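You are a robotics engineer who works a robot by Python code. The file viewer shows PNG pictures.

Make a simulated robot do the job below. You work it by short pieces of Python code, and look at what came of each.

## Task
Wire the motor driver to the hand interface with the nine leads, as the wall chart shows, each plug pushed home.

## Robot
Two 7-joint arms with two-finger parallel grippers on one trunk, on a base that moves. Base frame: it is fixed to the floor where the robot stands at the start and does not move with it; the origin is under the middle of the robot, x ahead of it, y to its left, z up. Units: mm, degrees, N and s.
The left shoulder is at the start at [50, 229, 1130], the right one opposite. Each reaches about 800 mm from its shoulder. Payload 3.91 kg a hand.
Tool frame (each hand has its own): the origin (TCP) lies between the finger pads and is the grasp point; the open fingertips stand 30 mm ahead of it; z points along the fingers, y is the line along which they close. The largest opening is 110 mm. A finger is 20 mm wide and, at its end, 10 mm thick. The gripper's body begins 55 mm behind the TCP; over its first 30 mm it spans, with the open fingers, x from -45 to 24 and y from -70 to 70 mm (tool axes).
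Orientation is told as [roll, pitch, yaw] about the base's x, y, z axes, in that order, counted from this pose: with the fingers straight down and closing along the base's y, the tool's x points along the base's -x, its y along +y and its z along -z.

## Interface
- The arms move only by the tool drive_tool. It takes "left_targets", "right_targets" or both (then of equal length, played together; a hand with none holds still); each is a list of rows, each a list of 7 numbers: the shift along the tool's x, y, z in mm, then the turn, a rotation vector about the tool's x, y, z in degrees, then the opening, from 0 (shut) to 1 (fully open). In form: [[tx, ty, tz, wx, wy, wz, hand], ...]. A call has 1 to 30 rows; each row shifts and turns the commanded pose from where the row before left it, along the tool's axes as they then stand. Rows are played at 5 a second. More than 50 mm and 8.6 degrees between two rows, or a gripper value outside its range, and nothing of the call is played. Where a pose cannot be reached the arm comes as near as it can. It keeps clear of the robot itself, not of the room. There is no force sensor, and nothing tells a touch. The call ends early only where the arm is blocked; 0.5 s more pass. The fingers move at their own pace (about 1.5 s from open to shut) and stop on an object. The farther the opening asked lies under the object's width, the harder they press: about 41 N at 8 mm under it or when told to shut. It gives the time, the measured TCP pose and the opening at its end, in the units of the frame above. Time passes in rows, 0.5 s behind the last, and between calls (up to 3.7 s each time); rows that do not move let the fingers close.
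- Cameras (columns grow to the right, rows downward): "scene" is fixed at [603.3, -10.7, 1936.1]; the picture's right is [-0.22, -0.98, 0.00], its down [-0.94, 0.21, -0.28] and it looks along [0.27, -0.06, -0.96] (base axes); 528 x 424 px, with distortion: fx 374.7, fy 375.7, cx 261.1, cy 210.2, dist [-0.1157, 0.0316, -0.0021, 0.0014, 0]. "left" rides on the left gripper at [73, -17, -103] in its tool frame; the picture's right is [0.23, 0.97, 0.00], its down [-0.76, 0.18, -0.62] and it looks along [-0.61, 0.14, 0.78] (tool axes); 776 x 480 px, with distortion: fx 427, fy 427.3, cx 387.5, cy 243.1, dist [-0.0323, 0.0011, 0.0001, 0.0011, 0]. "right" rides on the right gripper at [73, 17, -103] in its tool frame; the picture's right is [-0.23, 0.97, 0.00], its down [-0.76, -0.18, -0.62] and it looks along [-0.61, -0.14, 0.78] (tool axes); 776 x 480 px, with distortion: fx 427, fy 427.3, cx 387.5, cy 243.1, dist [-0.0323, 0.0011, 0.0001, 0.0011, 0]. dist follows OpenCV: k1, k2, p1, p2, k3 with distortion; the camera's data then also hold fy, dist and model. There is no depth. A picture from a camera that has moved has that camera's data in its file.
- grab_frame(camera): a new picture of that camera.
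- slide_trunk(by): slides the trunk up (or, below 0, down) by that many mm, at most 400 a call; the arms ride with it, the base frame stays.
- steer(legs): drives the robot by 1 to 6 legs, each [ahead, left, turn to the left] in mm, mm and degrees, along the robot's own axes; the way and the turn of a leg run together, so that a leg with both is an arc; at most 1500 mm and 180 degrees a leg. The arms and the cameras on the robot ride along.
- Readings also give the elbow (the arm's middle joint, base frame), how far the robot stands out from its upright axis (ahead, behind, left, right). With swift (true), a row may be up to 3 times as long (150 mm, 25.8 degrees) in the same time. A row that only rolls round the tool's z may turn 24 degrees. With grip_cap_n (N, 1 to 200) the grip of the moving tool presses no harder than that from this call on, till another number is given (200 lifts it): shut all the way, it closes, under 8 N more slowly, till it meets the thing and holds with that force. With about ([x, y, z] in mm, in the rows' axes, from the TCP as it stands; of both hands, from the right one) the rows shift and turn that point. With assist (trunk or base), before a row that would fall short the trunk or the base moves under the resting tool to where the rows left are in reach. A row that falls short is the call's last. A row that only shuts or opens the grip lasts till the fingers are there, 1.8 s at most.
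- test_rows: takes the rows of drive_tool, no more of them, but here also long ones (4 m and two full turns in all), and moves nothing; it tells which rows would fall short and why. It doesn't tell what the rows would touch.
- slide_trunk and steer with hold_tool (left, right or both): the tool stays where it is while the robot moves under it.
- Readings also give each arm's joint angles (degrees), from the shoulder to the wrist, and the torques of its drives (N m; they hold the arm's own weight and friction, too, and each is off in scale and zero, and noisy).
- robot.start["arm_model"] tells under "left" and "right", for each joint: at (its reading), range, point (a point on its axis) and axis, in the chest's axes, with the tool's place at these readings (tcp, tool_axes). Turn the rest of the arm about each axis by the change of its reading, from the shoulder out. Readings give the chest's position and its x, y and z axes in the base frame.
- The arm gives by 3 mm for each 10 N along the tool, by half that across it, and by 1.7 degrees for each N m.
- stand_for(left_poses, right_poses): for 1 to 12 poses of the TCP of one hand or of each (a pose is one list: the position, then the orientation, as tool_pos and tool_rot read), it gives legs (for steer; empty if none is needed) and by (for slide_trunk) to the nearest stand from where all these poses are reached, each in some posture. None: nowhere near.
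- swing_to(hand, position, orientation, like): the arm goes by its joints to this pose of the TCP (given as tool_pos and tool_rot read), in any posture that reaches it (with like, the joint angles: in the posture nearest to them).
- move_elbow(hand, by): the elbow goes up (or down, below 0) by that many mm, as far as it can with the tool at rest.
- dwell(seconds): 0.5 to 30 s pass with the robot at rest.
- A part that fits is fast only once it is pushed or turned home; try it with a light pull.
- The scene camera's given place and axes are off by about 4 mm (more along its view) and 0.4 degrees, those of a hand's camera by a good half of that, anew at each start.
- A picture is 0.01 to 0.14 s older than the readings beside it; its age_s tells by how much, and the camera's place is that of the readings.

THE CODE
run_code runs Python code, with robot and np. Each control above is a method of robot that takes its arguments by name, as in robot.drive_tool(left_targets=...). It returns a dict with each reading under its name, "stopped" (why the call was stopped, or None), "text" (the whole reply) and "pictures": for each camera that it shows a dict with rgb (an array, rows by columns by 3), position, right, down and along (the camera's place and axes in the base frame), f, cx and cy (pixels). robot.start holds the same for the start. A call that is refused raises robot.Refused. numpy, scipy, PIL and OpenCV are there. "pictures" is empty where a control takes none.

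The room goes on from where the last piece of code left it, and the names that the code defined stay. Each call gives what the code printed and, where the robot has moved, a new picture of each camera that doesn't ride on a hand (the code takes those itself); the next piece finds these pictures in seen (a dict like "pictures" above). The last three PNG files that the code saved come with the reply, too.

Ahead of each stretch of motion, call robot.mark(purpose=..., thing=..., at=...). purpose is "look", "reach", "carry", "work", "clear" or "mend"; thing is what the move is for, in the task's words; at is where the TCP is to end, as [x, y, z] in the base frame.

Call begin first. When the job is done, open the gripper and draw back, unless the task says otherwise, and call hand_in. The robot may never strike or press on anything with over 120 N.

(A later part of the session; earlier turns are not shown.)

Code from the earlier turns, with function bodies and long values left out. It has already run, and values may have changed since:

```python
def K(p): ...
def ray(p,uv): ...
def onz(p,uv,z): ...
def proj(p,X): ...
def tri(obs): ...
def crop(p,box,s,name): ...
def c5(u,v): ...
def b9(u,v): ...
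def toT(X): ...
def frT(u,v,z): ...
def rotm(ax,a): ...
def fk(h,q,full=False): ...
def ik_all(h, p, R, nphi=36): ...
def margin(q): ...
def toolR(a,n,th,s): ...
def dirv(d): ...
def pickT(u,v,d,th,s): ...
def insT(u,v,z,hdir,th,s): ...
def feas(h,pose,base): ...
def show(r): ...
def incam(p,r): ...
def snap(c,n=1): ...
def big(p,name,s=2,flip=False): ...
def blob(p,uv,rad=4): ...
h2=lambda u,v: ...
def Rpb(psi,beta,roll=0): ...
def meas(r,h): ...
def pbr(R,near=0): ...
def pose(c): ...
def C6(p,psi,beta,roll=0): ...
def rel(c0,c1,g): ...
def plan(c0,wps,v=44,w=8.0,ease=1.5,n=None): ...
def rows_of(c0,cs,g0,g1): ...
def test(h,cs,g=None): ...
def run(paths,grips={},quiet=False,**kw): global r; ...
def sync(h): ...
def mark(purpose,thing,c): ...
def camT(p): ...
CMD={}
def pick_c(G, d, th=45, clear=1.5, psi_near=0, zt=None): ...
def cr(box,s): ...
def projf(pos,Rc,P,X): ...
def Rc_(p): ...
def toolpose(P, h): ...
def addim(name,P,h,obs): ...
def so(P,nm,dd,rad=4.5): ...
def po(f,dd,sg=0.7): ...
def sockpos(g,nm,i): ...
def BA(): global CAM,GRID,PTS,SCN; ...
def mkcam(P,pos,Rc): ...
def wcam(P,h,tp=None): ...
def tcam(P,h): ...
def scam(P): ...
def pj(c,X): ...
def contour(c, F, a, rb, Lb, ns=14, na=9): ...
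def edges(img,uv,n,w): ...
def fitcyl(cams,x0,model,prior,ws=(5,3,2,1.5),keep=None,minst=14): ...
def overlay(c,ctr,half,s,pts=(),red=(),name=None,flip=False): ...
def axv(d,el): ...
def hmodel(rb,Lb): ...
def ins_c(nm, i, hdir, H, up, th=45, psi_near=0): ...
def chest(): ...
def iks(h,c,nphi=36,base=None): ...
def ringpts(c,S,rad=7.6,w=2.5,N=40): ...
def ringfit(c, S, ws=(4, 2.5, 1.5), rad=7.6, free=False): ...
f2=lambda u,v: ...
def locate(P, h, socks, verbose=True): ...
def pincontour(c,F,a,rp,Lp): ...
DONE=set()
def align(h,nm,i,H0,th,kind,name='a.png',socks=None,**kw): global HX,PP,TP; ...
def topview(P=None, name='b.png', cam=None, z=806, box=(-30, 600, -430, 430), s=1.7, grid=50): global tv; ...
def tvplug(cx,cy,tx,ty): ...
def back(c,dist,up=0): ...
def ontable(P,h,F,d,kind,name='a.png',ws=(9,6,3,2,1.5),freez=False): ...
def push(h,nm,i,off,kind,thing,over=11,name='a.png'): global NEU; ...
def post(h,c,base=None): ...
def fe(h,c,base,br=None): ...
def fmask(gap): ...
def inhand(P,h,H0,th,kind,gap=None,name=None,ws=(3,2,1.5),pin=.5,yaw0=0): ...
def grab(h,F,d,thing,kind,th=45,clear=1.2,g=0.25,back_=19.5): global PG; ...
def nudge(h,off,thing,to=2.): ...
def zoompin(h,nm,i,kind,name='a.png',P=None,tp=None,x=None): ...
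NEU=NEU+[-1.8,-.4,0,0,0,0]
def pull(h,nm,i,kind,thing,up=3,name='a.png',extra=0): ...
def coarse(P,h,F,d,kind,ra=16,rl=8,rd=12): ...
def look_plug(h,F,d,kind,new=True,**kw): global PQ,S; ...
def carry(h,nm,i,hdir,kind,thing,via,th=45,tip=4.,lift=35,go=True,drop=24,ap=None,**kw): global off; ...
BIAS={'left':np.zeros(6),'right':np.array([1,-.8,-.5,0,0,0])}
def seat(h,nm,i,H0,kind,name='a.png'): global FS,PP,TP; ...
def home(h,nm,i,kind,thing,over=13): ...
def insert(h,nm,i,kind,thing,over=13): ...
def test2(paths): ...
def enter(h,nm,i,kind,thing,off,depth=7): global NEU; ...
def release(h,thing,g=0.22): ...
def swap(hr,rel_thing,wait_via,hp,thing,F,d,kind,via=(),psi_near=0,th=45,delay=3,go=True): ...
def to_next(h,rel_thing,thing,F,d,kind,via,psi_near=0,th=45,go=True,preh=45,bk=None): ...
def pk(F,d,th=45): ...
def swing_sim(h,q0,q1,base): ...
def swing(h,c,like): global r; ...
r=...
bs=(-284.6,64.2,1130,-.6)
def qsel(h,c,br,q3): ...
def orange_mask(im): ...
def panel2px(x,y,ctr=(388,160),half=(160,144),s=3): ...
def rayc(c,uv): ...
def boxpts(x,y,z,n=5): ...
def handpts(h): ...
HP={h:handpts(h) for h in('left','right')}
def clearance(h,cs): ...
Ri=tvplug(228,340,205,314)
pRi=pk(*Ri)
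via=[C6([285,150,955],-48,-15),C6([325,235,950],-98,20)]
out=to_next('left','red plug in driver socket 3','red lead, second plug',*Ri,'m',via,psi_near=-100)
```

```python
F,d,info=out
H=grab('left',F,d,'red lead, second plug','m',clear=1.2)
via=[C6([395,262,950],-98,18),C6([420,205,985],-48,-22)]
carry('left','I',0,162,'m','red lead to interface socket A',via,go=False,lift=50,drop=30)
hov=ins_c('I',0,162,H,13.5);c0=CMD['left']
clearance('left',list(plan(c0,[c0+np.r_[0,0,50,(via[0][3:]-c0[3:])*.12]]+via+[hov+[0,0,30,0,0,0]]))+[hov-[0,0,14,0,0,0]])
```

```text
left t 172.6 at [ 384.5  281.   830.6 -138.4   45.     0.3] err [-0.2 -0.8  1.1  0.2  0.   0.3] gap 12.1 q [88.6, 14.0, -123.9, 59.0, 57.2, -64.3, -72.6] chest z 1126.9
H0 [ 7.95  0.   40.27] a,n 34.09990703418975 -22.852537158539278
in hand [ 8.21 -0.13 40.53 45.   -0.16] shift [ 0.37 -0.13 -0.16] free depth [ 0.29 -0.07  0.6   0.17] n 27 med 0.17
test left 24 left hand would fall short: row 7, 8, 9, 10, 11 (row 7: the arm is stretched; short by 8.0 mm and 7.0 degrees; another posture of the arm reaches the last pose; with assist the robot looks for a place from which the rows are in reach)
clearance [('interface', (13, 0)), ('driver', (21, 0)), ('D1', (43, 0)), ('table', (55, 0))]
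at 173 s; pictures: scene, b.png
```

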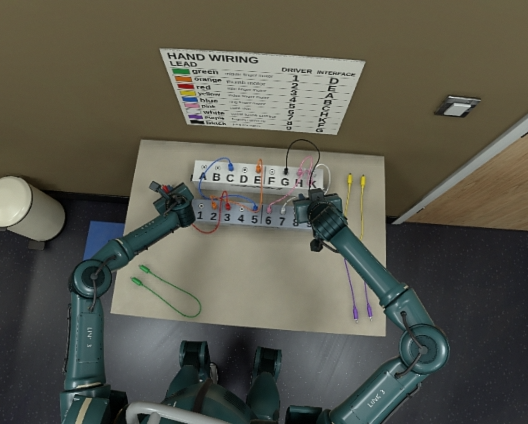

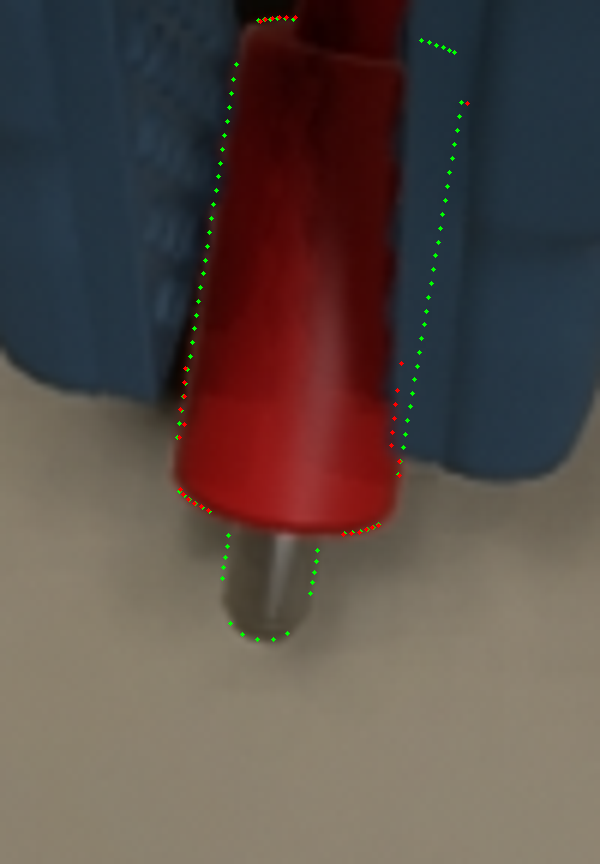

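```python
for c in plan(c0,[c0+np.r_[0,0,50,(via[0][3:]-c0[3:])*.12]]+via+[hov+[0,0,30,0,0,0]])[3:14:2]: print(c.round(),post('left',c).split('\n')[1].strip())
for via in ([C6([360,265,935],-98,18),C6([385,215,965],-48,-22)],[C6([370,265,935],-108,8),C6([395,215,965],-52,-30)],[C6([345,265,930],-98,18),C6([375,220,960],-48,-22)]):
    carry('left','I',0,162,'m','red lead to interface socket A',via,go=False,lift=45,drop=28)
```

```text
[ 388.  276.  921. -119.   32.    0.] - [73, 7, -54, 43, 21, -97, -96] [85, 11, -89, 43, 54, -89, -85] [96, 9, -118, 43, 82, -79, -81]
[ 392.  268.  941. -106.   24.    0.] - [86, -5, -57, 10, 33, -90, -93] [89, -4, -92, 10, 68, -88, -91] [91, -5, -122, 10, 98, -86, -91]
[397. 258. 955. -94.  15.   0.] - - - -
[402. 246. 967. -81.   5.   0.] - - - -
[408. 231. 977. -69.  -5.   0.] - - - -
[415. 216. 983. -57. -14.   0.] - - - -
test left 24 every row is in reach
test left 24 every row is in reach
test left 24 every row is in reach
at 173 s; pictures: scene
```

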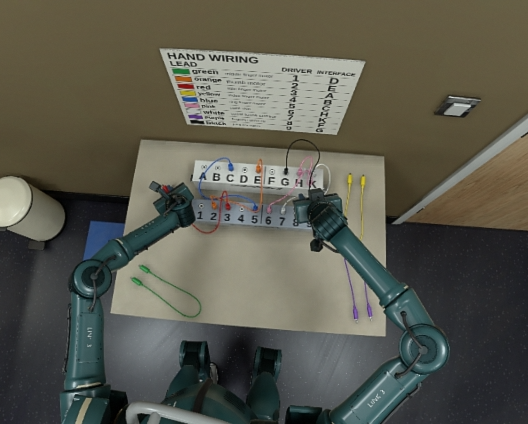

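```python
via=[C6([362,268,935],-104,12),C6([386,218,965],-50,-28)]
clearance('left',list(plan(c0,[c0+np.r_[0,0,45,(via[0][3:]-c0[3:])*.12]]+via+[hov+[0,0,28,0,0,0]]))[1:]+[hov-[0,0,14,0,0,0]])
carry('left','I',0,162,'m','red lead to interface socket A',via,lift=45,drop=28)
```

```text
clearance [('interface', (35, 0)), ('D1', (47, 20)), ('driver', (57, 0)), ('D2', (57, 20))]
test left 24 every row is in reach
left t 177.8 at [439.4 171.7 925.6 -18.  -45.1  -0.1] err [ 0.1 -1.8  2.2  0.  -0.1 -0.1] gap 12.1 q [88.7, 19.8, -102.9, 57.6, 73.1, -36.9, 33.0] chest z 1130.5
rings [(('I', 0), 0.15), (('I', 1), 0.15), (('I', 3), 0.15)] corr [ 0.17  0.1   0.32 -0.01 -0.01 -0.  ] sd [0.24 0.07 0.13] res 0.02
in hand [ 8.27 -0.11 40.59 45.   -0.07] shift [ 0.09  0.02 -0.07] free depth [ 0.58  0.18 -0.1  -1.2 ] n 42 med 0.21
tip-socket [ 0.08 -2.02  6.23] face height 15.73 axis [ 0. -0. -1.] tool-cmd [ 0.02 -1.66  1.96] [-0.   -0.13 -0.18] torq [18.02, 0.65, 5.58, 2.7, -0.34, 0.86, -0.3]
at 178 s; pictures: scene, a.png, b.png
```

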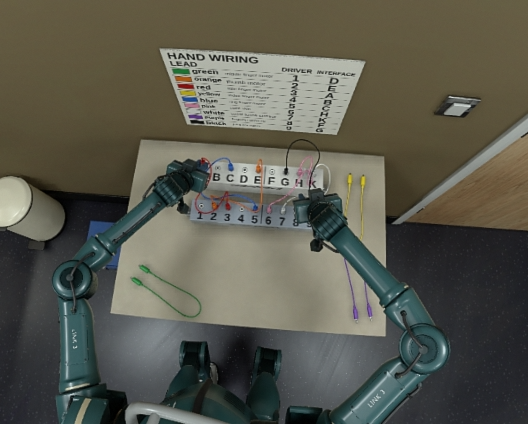

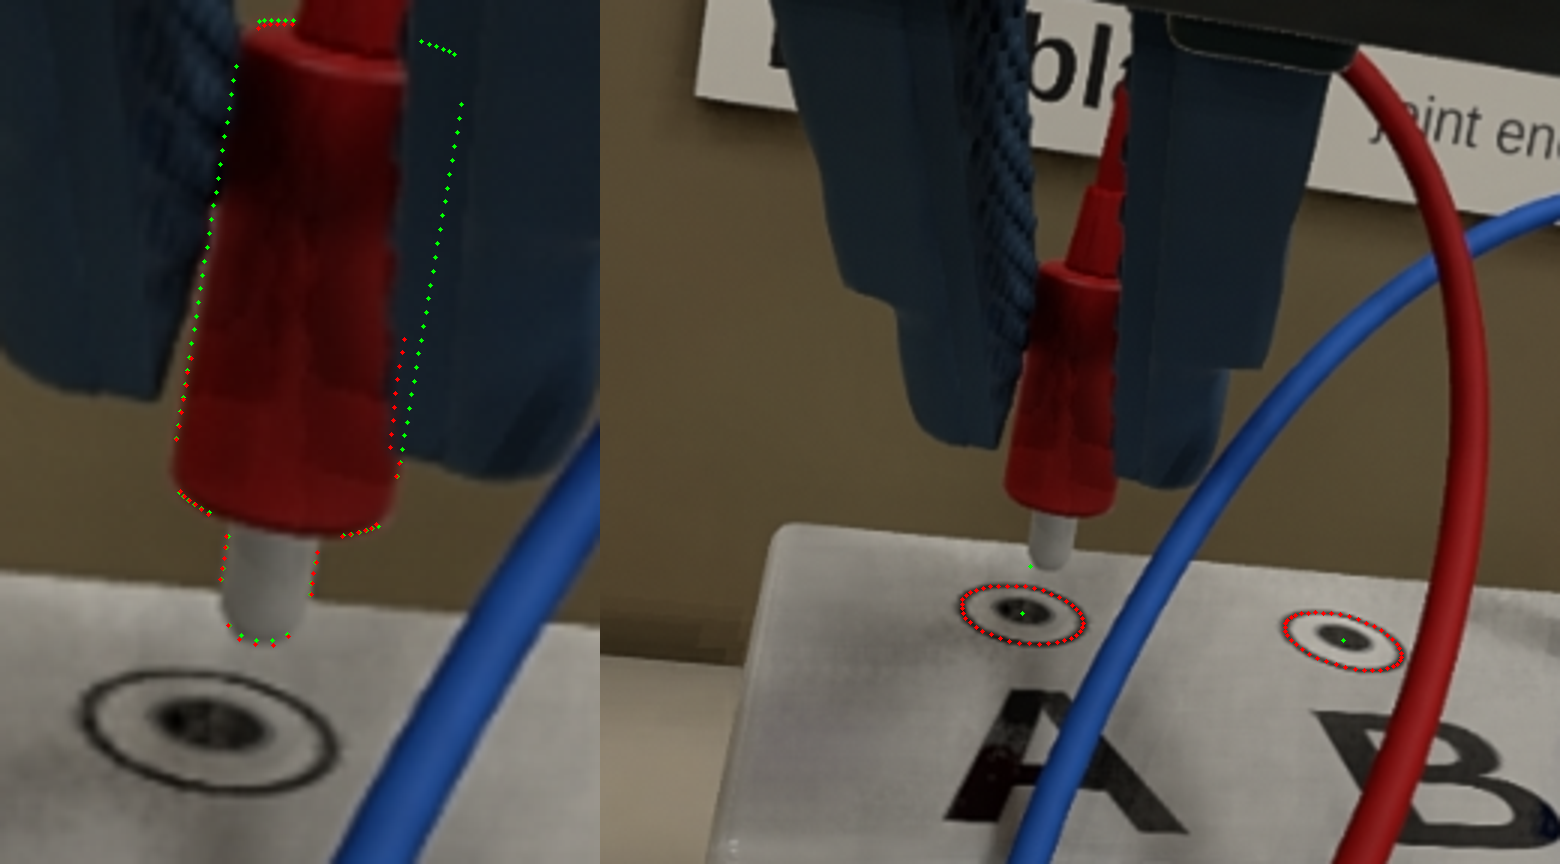

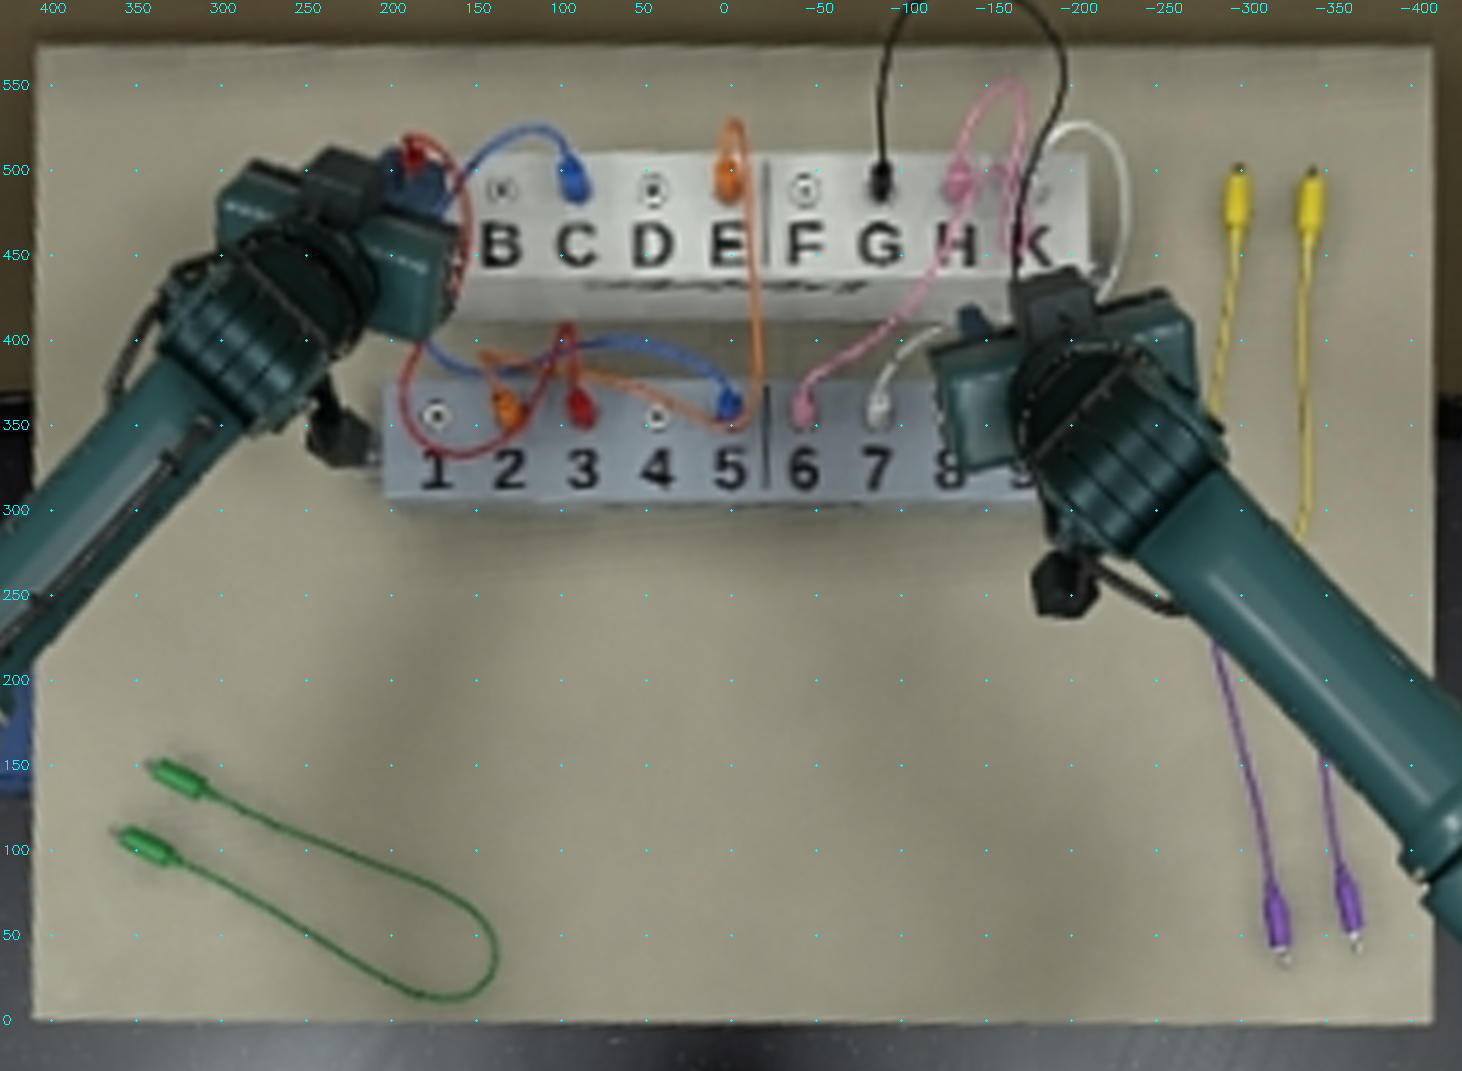

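```python
BIAS['left']=np.array([0,1.5,-1.4,0,0,0.])
print(insert('left','I',0,'m','red plug in interface socket A'))
```

```text
left t 179.0 at [439.1 175.1 916.7 -18.1 -45.7  -0.3] err [-0.4 -0.4  6.5 -0.1 -0.7 -0.3] gap 12.1 q [87.5, 20.1, -102.9, 57.4, 72.0, -35.5, 33.3] chest z 1130.7
rings [(('I', 1), 0.18), (('I', 3), 0.15)] corr [ 0.28 -0.17 -0.16  0.01 -0.    0.03] sd [0.32 0.15 0.16] res 0.03
face-socket (if no slip) [-0.18  0.19  6.26] tool-cmd [-0.76 -1.21  5.5 ] torq [14.62, 1.39, 3.48, 2.72, -0.16, 0.01, -0.3]
pin at surface [-0.12  0.15  0.35]
depth 3.242913625748315
left t 180.0 at [439.7 173.9 909.4 -18.1 -46.3  -0.2] err [ 0.1 -1.6 14.7 -0.1 -1.3 -0.2] gap 12.1 q [86.5, 19.9, -102.9, 57.0, 70.5, -34.4, 34.1] chest z 1130.0
rings [(('I', 1), 0.15), (('I', 3), 0.17)] corr [-0.09  0.14 -0.08  0.05  0.   -0.03] sd [0.32 0.14 0.15] res 0.04
face-socket (if no slip) [ 0.25 -0.11  0.03] tool-cmd [-0.67 -1.47 14.54] torq [7.58, 1.15, 0.63, 3.02, 0.11, -0.77, -0.24]
left t 180.8 at [439.2 174.2 910.5 -18.1 -45.1  -0.1] err [-0.4 -1.3 -0.2 -0.1 -0.1 -0.1] gap 12.1 q [86.9, 19.7, -102.3, 56.8, 71.9, -36.0, 32.7] chest z 1129.5
rings [(('I', 1), 0.18), (('I', 3), 0.15)] corr [ 0.15 -0.21  0.11 -0.   -0.    0.02] sd [0.32 0.15 0.15] res 0.02
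face-socket (if no slip) [-0.07  0.06  0.27] tool-cmd [-0.3  -1.54 -0.72] torq [21.13, 0.87, 6.45, 1.92, -0.47, 0.85, -0.28]
True
at 181 s; pictures: scene, a.png, c.png, b.png
```

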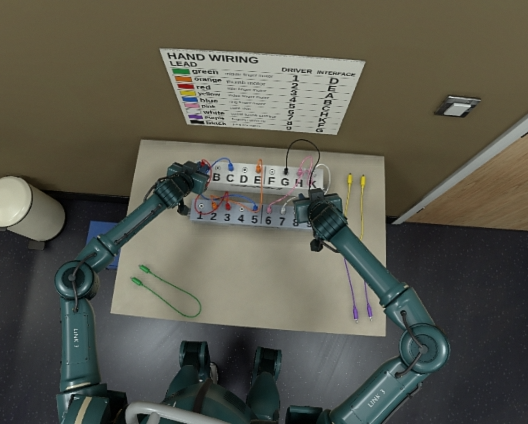

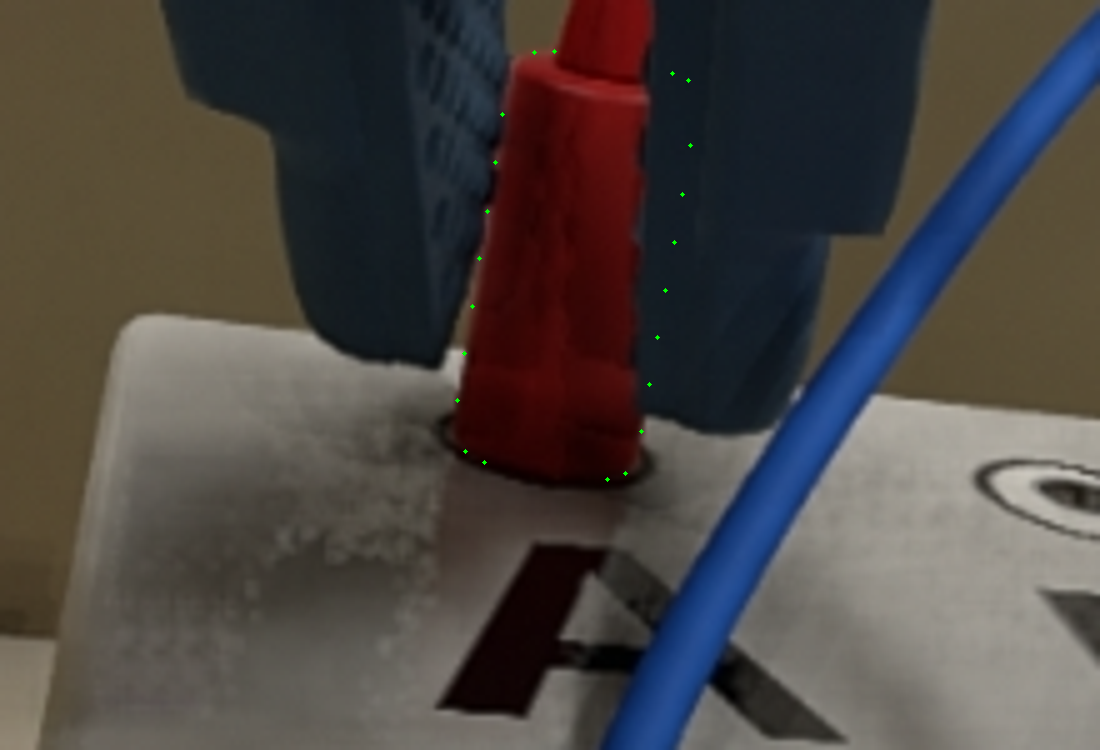

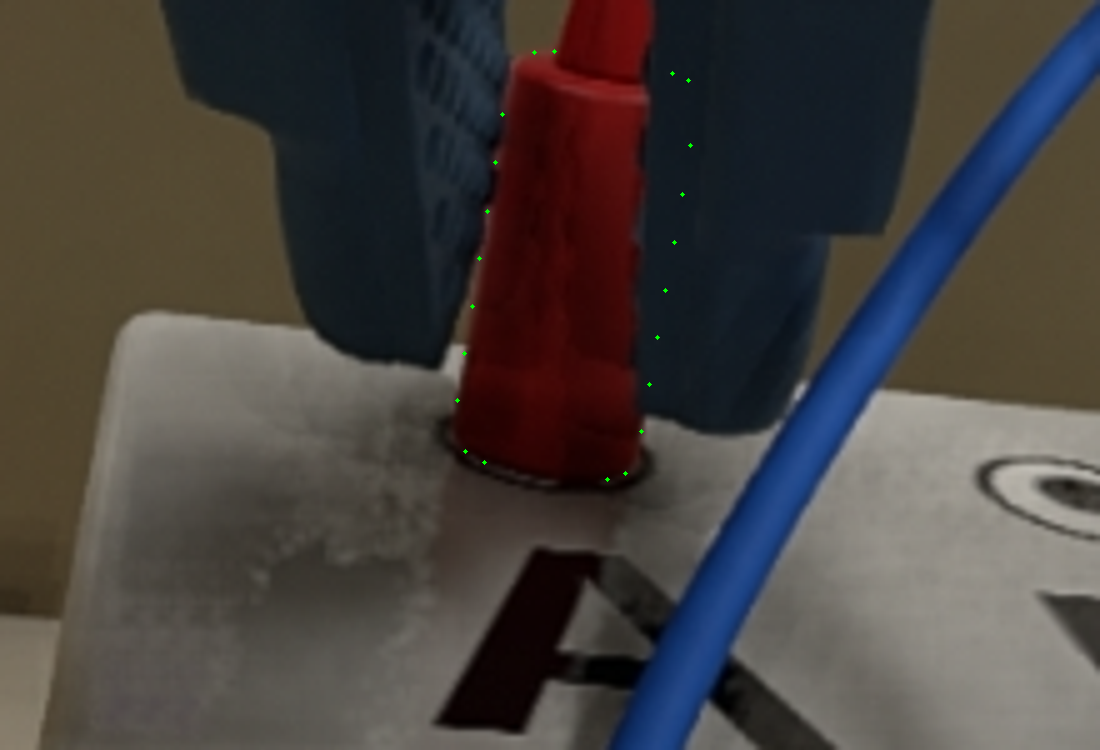

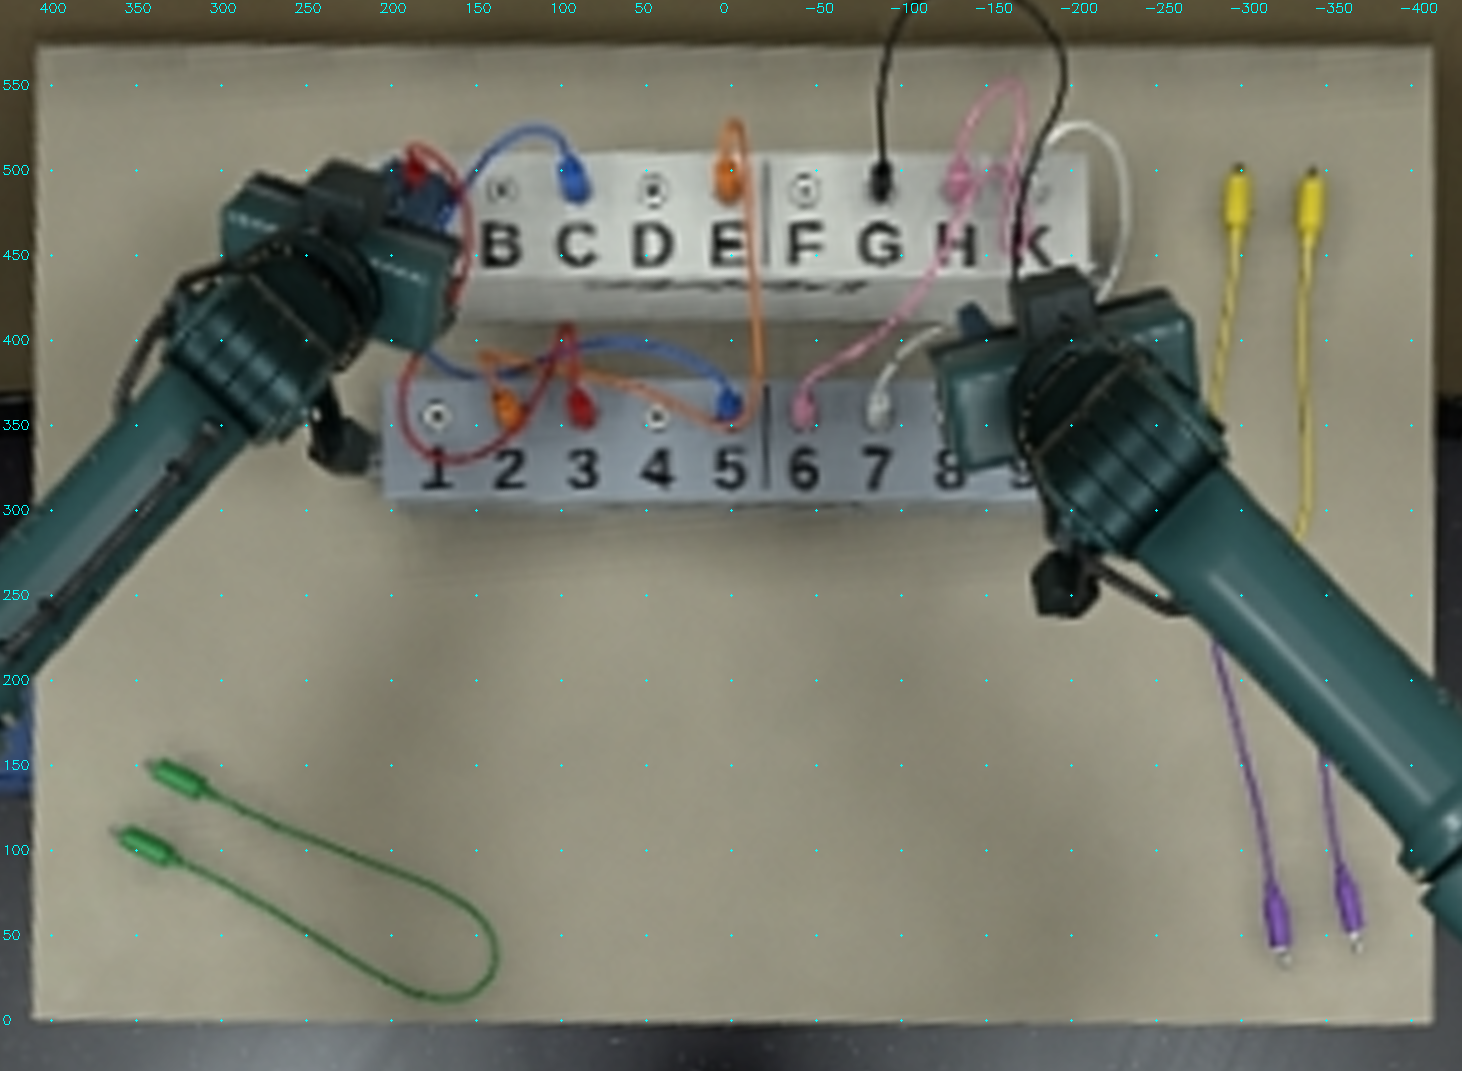

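```python
G1=tvplug(178,779,150,767)
via=[C6([330,235,990],-42,-18),C6([205,290,965],-85,22)]
out=to_next('left','red plug in interface socket A','green lead, first plug',*G1,'m',via,psi_near=-100)
```

```text
F [147.28 338.16 806.  ] d 66.80140948635176
test left 21 every row is in reach
test left 13 every row is in reach
left t 186.2 at [ 132.2  305.6  875.7 -113.2   45.1    0.2] err [-1.8 -1.6  0.9 -0.   0.1  0.2] gap 30.0 q [102.1, 29.3, -128.4, 117.3, 65.7, -97.8, -22.2] chest z 1130.2
on table [148.51 337.63  63.68] {'n': 43, 'med': 0.15, 'out': 0} free z [148.31 337.43  63.76 807.79] {'n': 44, 'med': 0.16, 'out': 0}
at 186 s; pictures: scene, b.png, a.png
```

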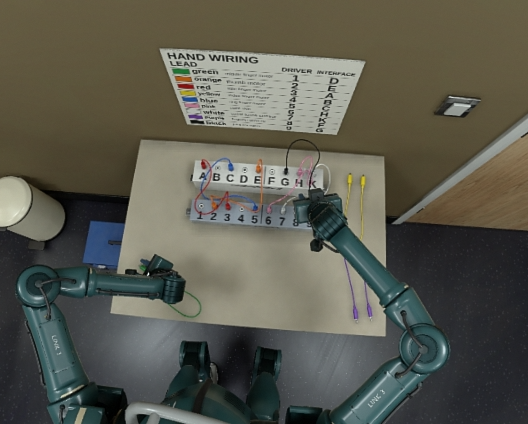

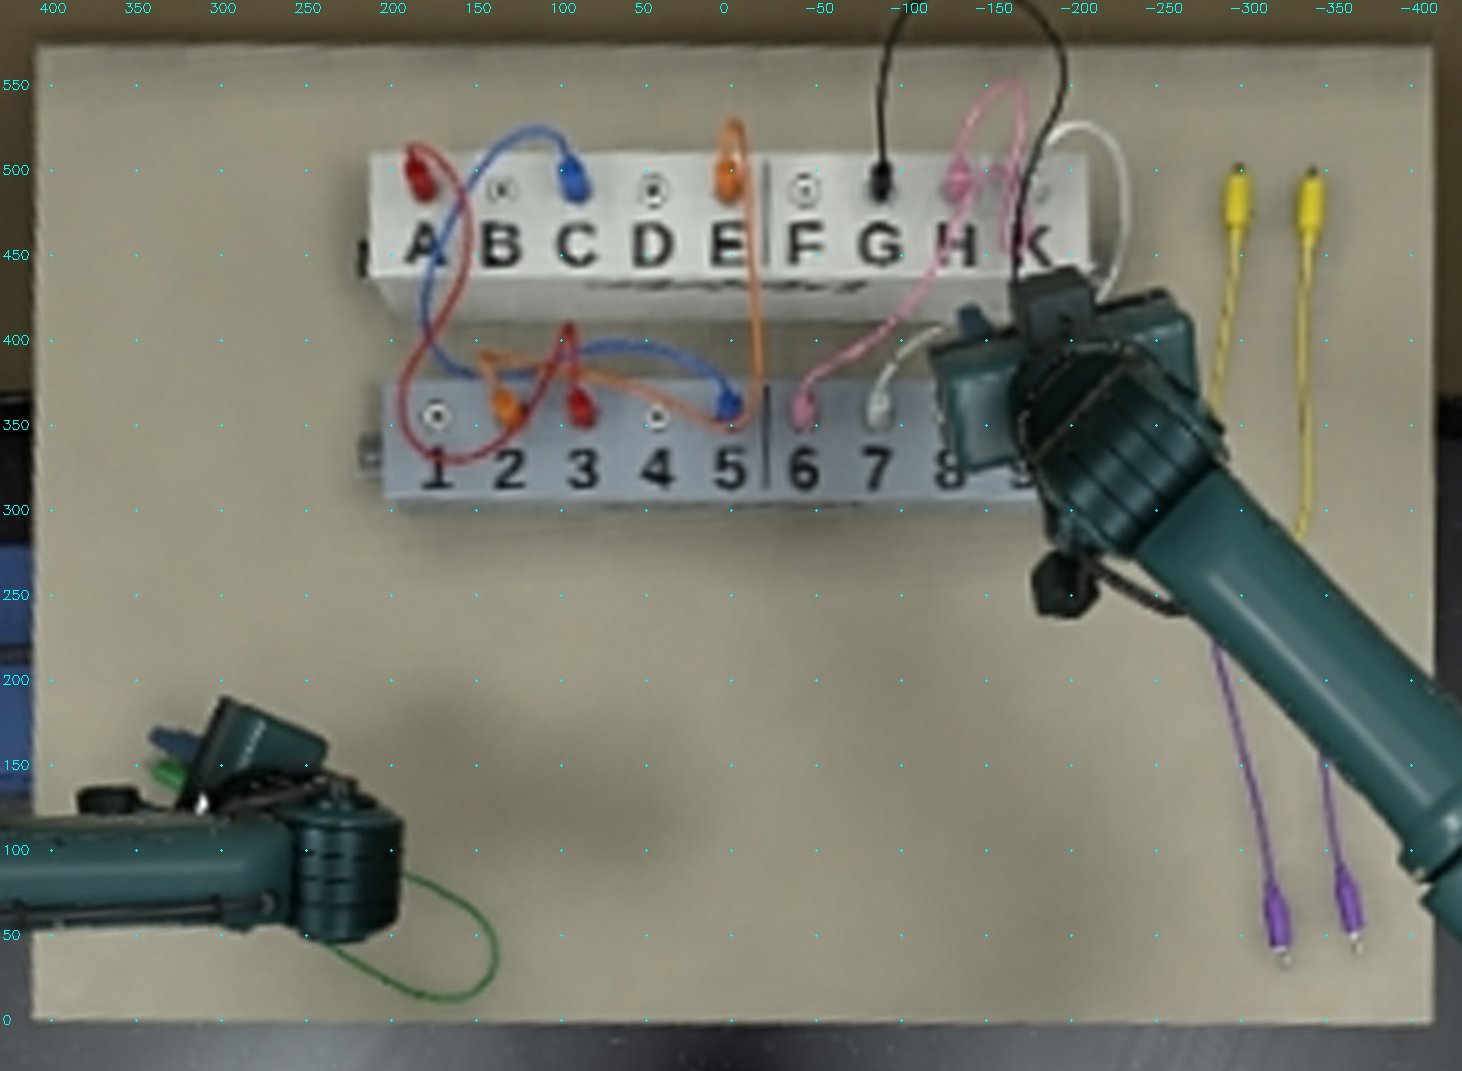

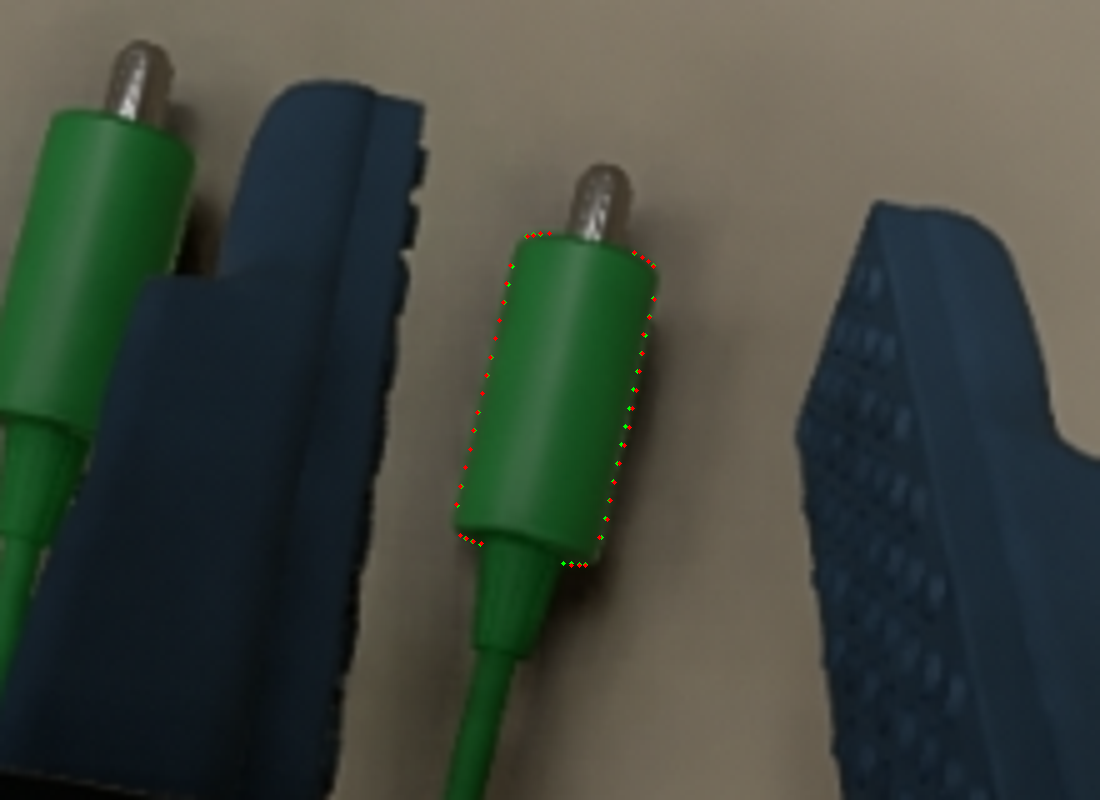

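```python
F,d,info=out
H=grab('left',F,d,'green lead, first plug','m',clear=1.2)
via=[C6([185,275,920],-82,15),C6([275,205,945],-36,-26)]
if 11.5<r['left_finger_gap']<13.5: carry('left','D',0,170,'m','green lead to driver socket 1',via,drop=34)
```

```text
left t 188.1 at [ 134.4  304.7  831.5 -116.2   45.1    0.2] err [ 0.8 -2.7  2.   0.1  0.1  0.2] gap 12.1 q [96.5, 27.4, -131.3, 114.4, 59.3, -94.5, -21.2] chest z 1130.2
H0 [ 8.01  0.   41.08] a,n 34.71151028000655 -23.38248460566321
in hand [ 8.38 -0.2  41.44 45.   -0.2 ] shift [ 0.52 -0.2  -0.2 ] free depth [ 0.5  -0.18  0.18  0.01] n 29 med 0.17
test left 22 every row is in reach
left t 192.9 at [322.8 169.6 889.8 -10.  -45.1  -0.2] err [-0.2 -3.1  2.5  0.  -0.1 -0.2] gap 12.1 q [88.2, 32.1, -106.4, 93.7, 41.6, -51.6, 75.2] chest z 1129.0
rings [(('D', 0), 0.17), (('D', 3), 0.15)] corr [ 0.39  0.68 -0.25 -0.   -0.01  0.05] sd [0.24 0.09 0.13] res 0.02
in hand [ 8.43 -0.1  41.49 45.    0.26] shift [0.07 0.1  0.26] free depth [ 0.49  0.21  0.23 -0.99] n 41 med 0.15
tip-socket [-0.39 -0.51  4.58] face height 14.08 axis [ 0.  0. -1.] tool-cmd [-0.41 -2.01  2.03] [-0.   -0.03 -0.16] torq [15.2, 0.76, 6.47, 3.26, -0.69, 0.52, -0.31]
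at 193 s; pictures: scene, a.png, b.png
```

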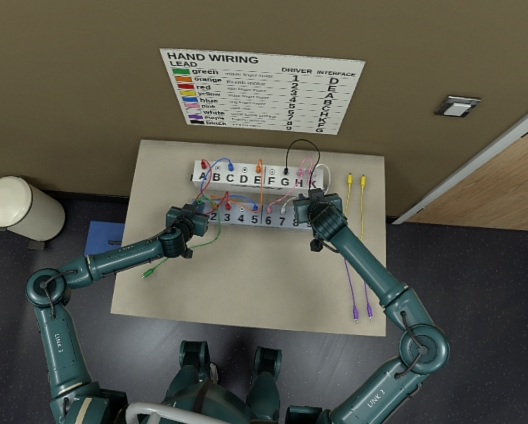

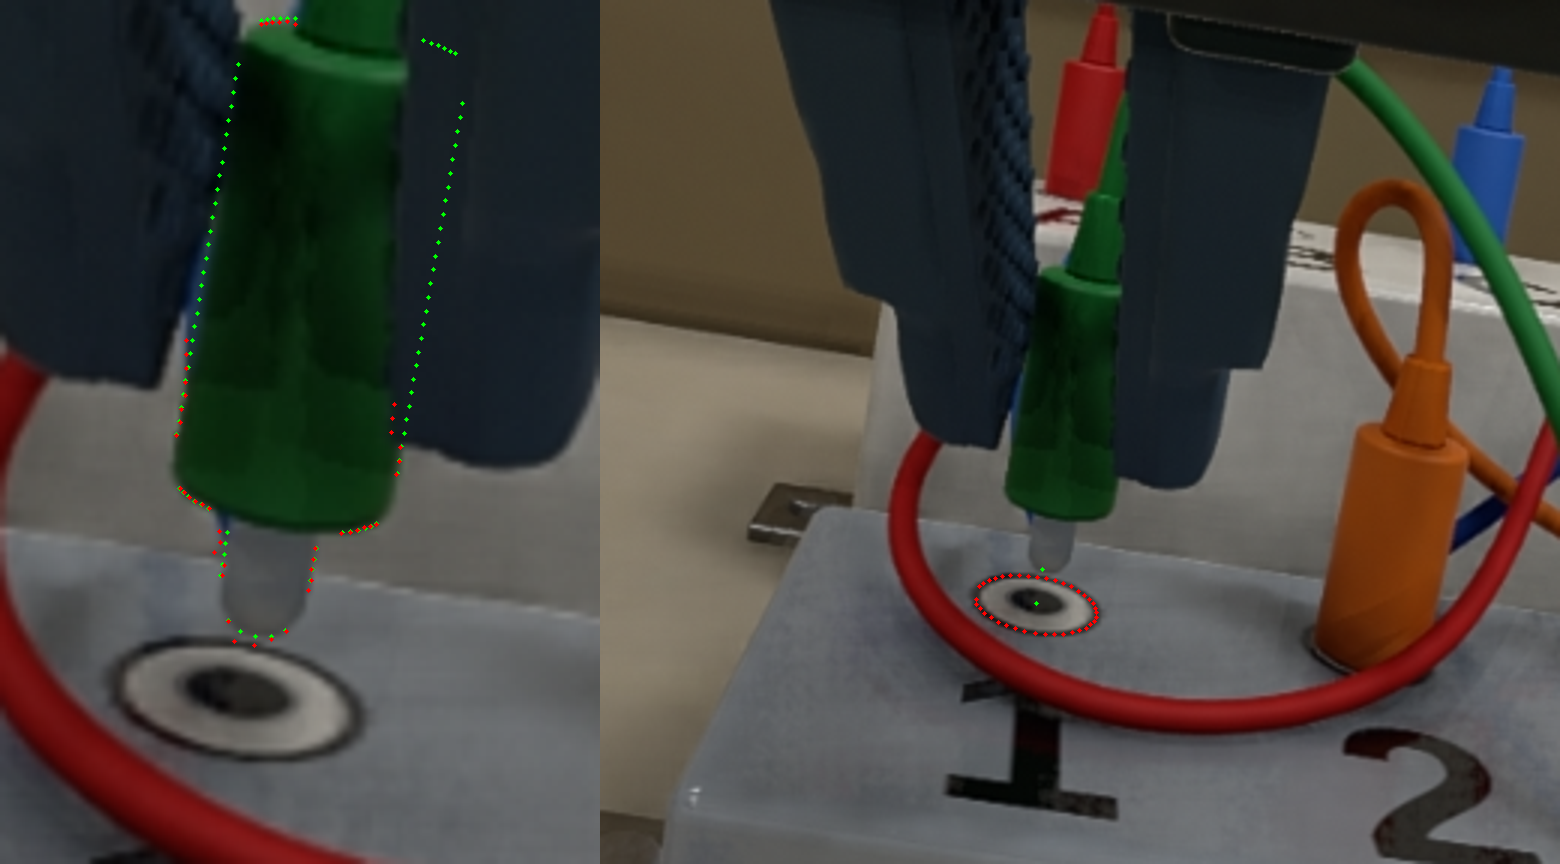

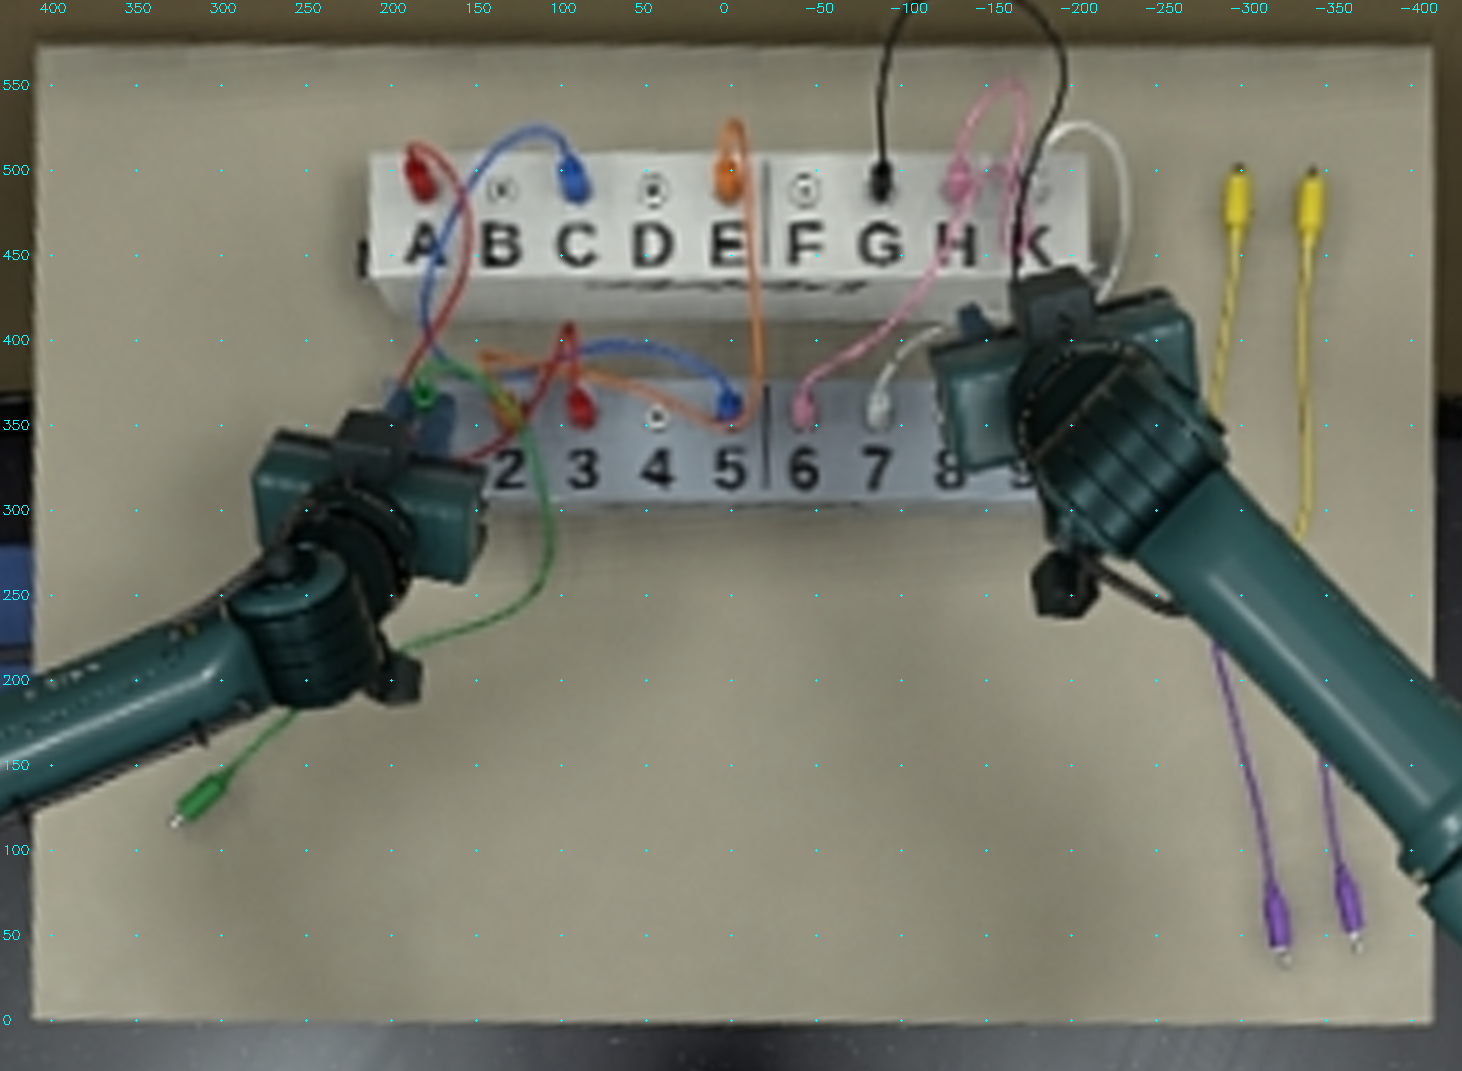

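```python
print(insert('left','D',0,'m','green plug in driver socket 1'))
G2=tvplug(201,798,172,826)
for th in(45,50,55,60,65): print(th,post('left',pk(*G2,th)),fe('left',pk(*G2,th),bs,-1),fe('left',pk(*G2,th),(-284.6,64.2,1180,-.6),-1),'D',fe('left',ins_c('I',3,160,H,10,th=th),bs,-1))
```

```text
left t 194.3 at [323.3 170.9 880.7 -10.  -45.1  -0.2] err [-0.4 -2.3  4.9  0.  -0.1 -0.2] gap 12.1 q [87.0, 31.9, -106.4, 93.1, 40.2, -51.1, 75.8] chest z 1127.9
rings [(('D', 3), 0.17)] corr [ 0.21  0.13  0.21 -0.01 -0.01  0.01] sd [0.45 0.42 0.29] res 0.01
face-socket (if no slip) [ 0.25 -0.52  5.88] tool-cmd [-0.56 -2.4   5.37] torq [13.26, -0.2, 4.98, 3.09, -0.37, 0.5, -0.24]
pin at surface [ 0.27 -0.51  0.35]
depth 3.615450084374743
left t 195.3 at [321.9 172.1 875.1 -10.  -46.1  -0.2] err [-1.8 -1.  14.8  0.  -1.1 -0.2] gap 12.1 q [85.5, 32.0, -106.2, 92.9, 37.6, -50.5, 76.9] chest z 1128.0
rings [(('D', 3), 0.18)] corr [ 0.21  0.05  0.47 -0.03 -0.01  0.01] sd [0.46 0.42 0.28] res 0.02
face-socket (if no slip) [-0.41  0.07  0.17] tool-cmd [-1.82 -1.7  14.75] torq [5.99, 0.64, 0.79, 2.76, 0.75, 0.11, -0.23]
left t 196.2 at [323.5 171.4 875.6  -9.6 -44.7  -0.6] err [-0.3 -1.7 -0.7  0.4  0.3 -0.6] gap 12.2 q [86.2, 32.0, -105.9, 92.8, 40.4, -51.0, 75.2] chest z 1127.3
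rings [(('D', 3), 0.17)] corr [-0.32 -0.35 -0.02 -0.    0.01 -0.02] sd [0.47 0.43 0.28] res 0.01
face-socket (if no slip) [ 0.31 -0.53 -0.07] tool-cmd [-0.2  -2.32 -0.89] torq [18.06, 1.49, 8.08, 2.18, -1.4, -0.03, -0.23]
True
F [120.86 321.84 806.  ] d 133.9949139947458
45  + - - -
          - - - [88, 23, -119, 76, 101, -106, 6] 15 18 D 24
50  + - - -
          - - - [91, 26, -120, 81, 101, -100, 7] 14 18 D 27
55  + - [75, 34, -93, 86, -97, 112, -172] [90, 30, -116, 86, -82, 98, -172]
          - - [75, 34, -93, 86, 83, -112, 8] [94, 29, -122, 86, 101, -95, 8] 20 23 D 30
60  + - [72, 37, -88, 90, -100, 111, -171] [93, 33, -118, 90, -83, 93, -171]
          - - [72, 37, -88, 90, 80, -111, 9] [93, 33, -118, 90, 97, -93, 9] 23 23 D 32
65  + - [73, 41, -88, 94, -100, 106, -171] [95, 36, -120, 94, -83, 88, -170]
          - - [73, 41, -88, 94, 80, -106, 9] [95, 36, -120, 94, 97, -88, 10] 23 27 D 33
at 196 s; pictures: scene, a.png, c.png, b.png
```

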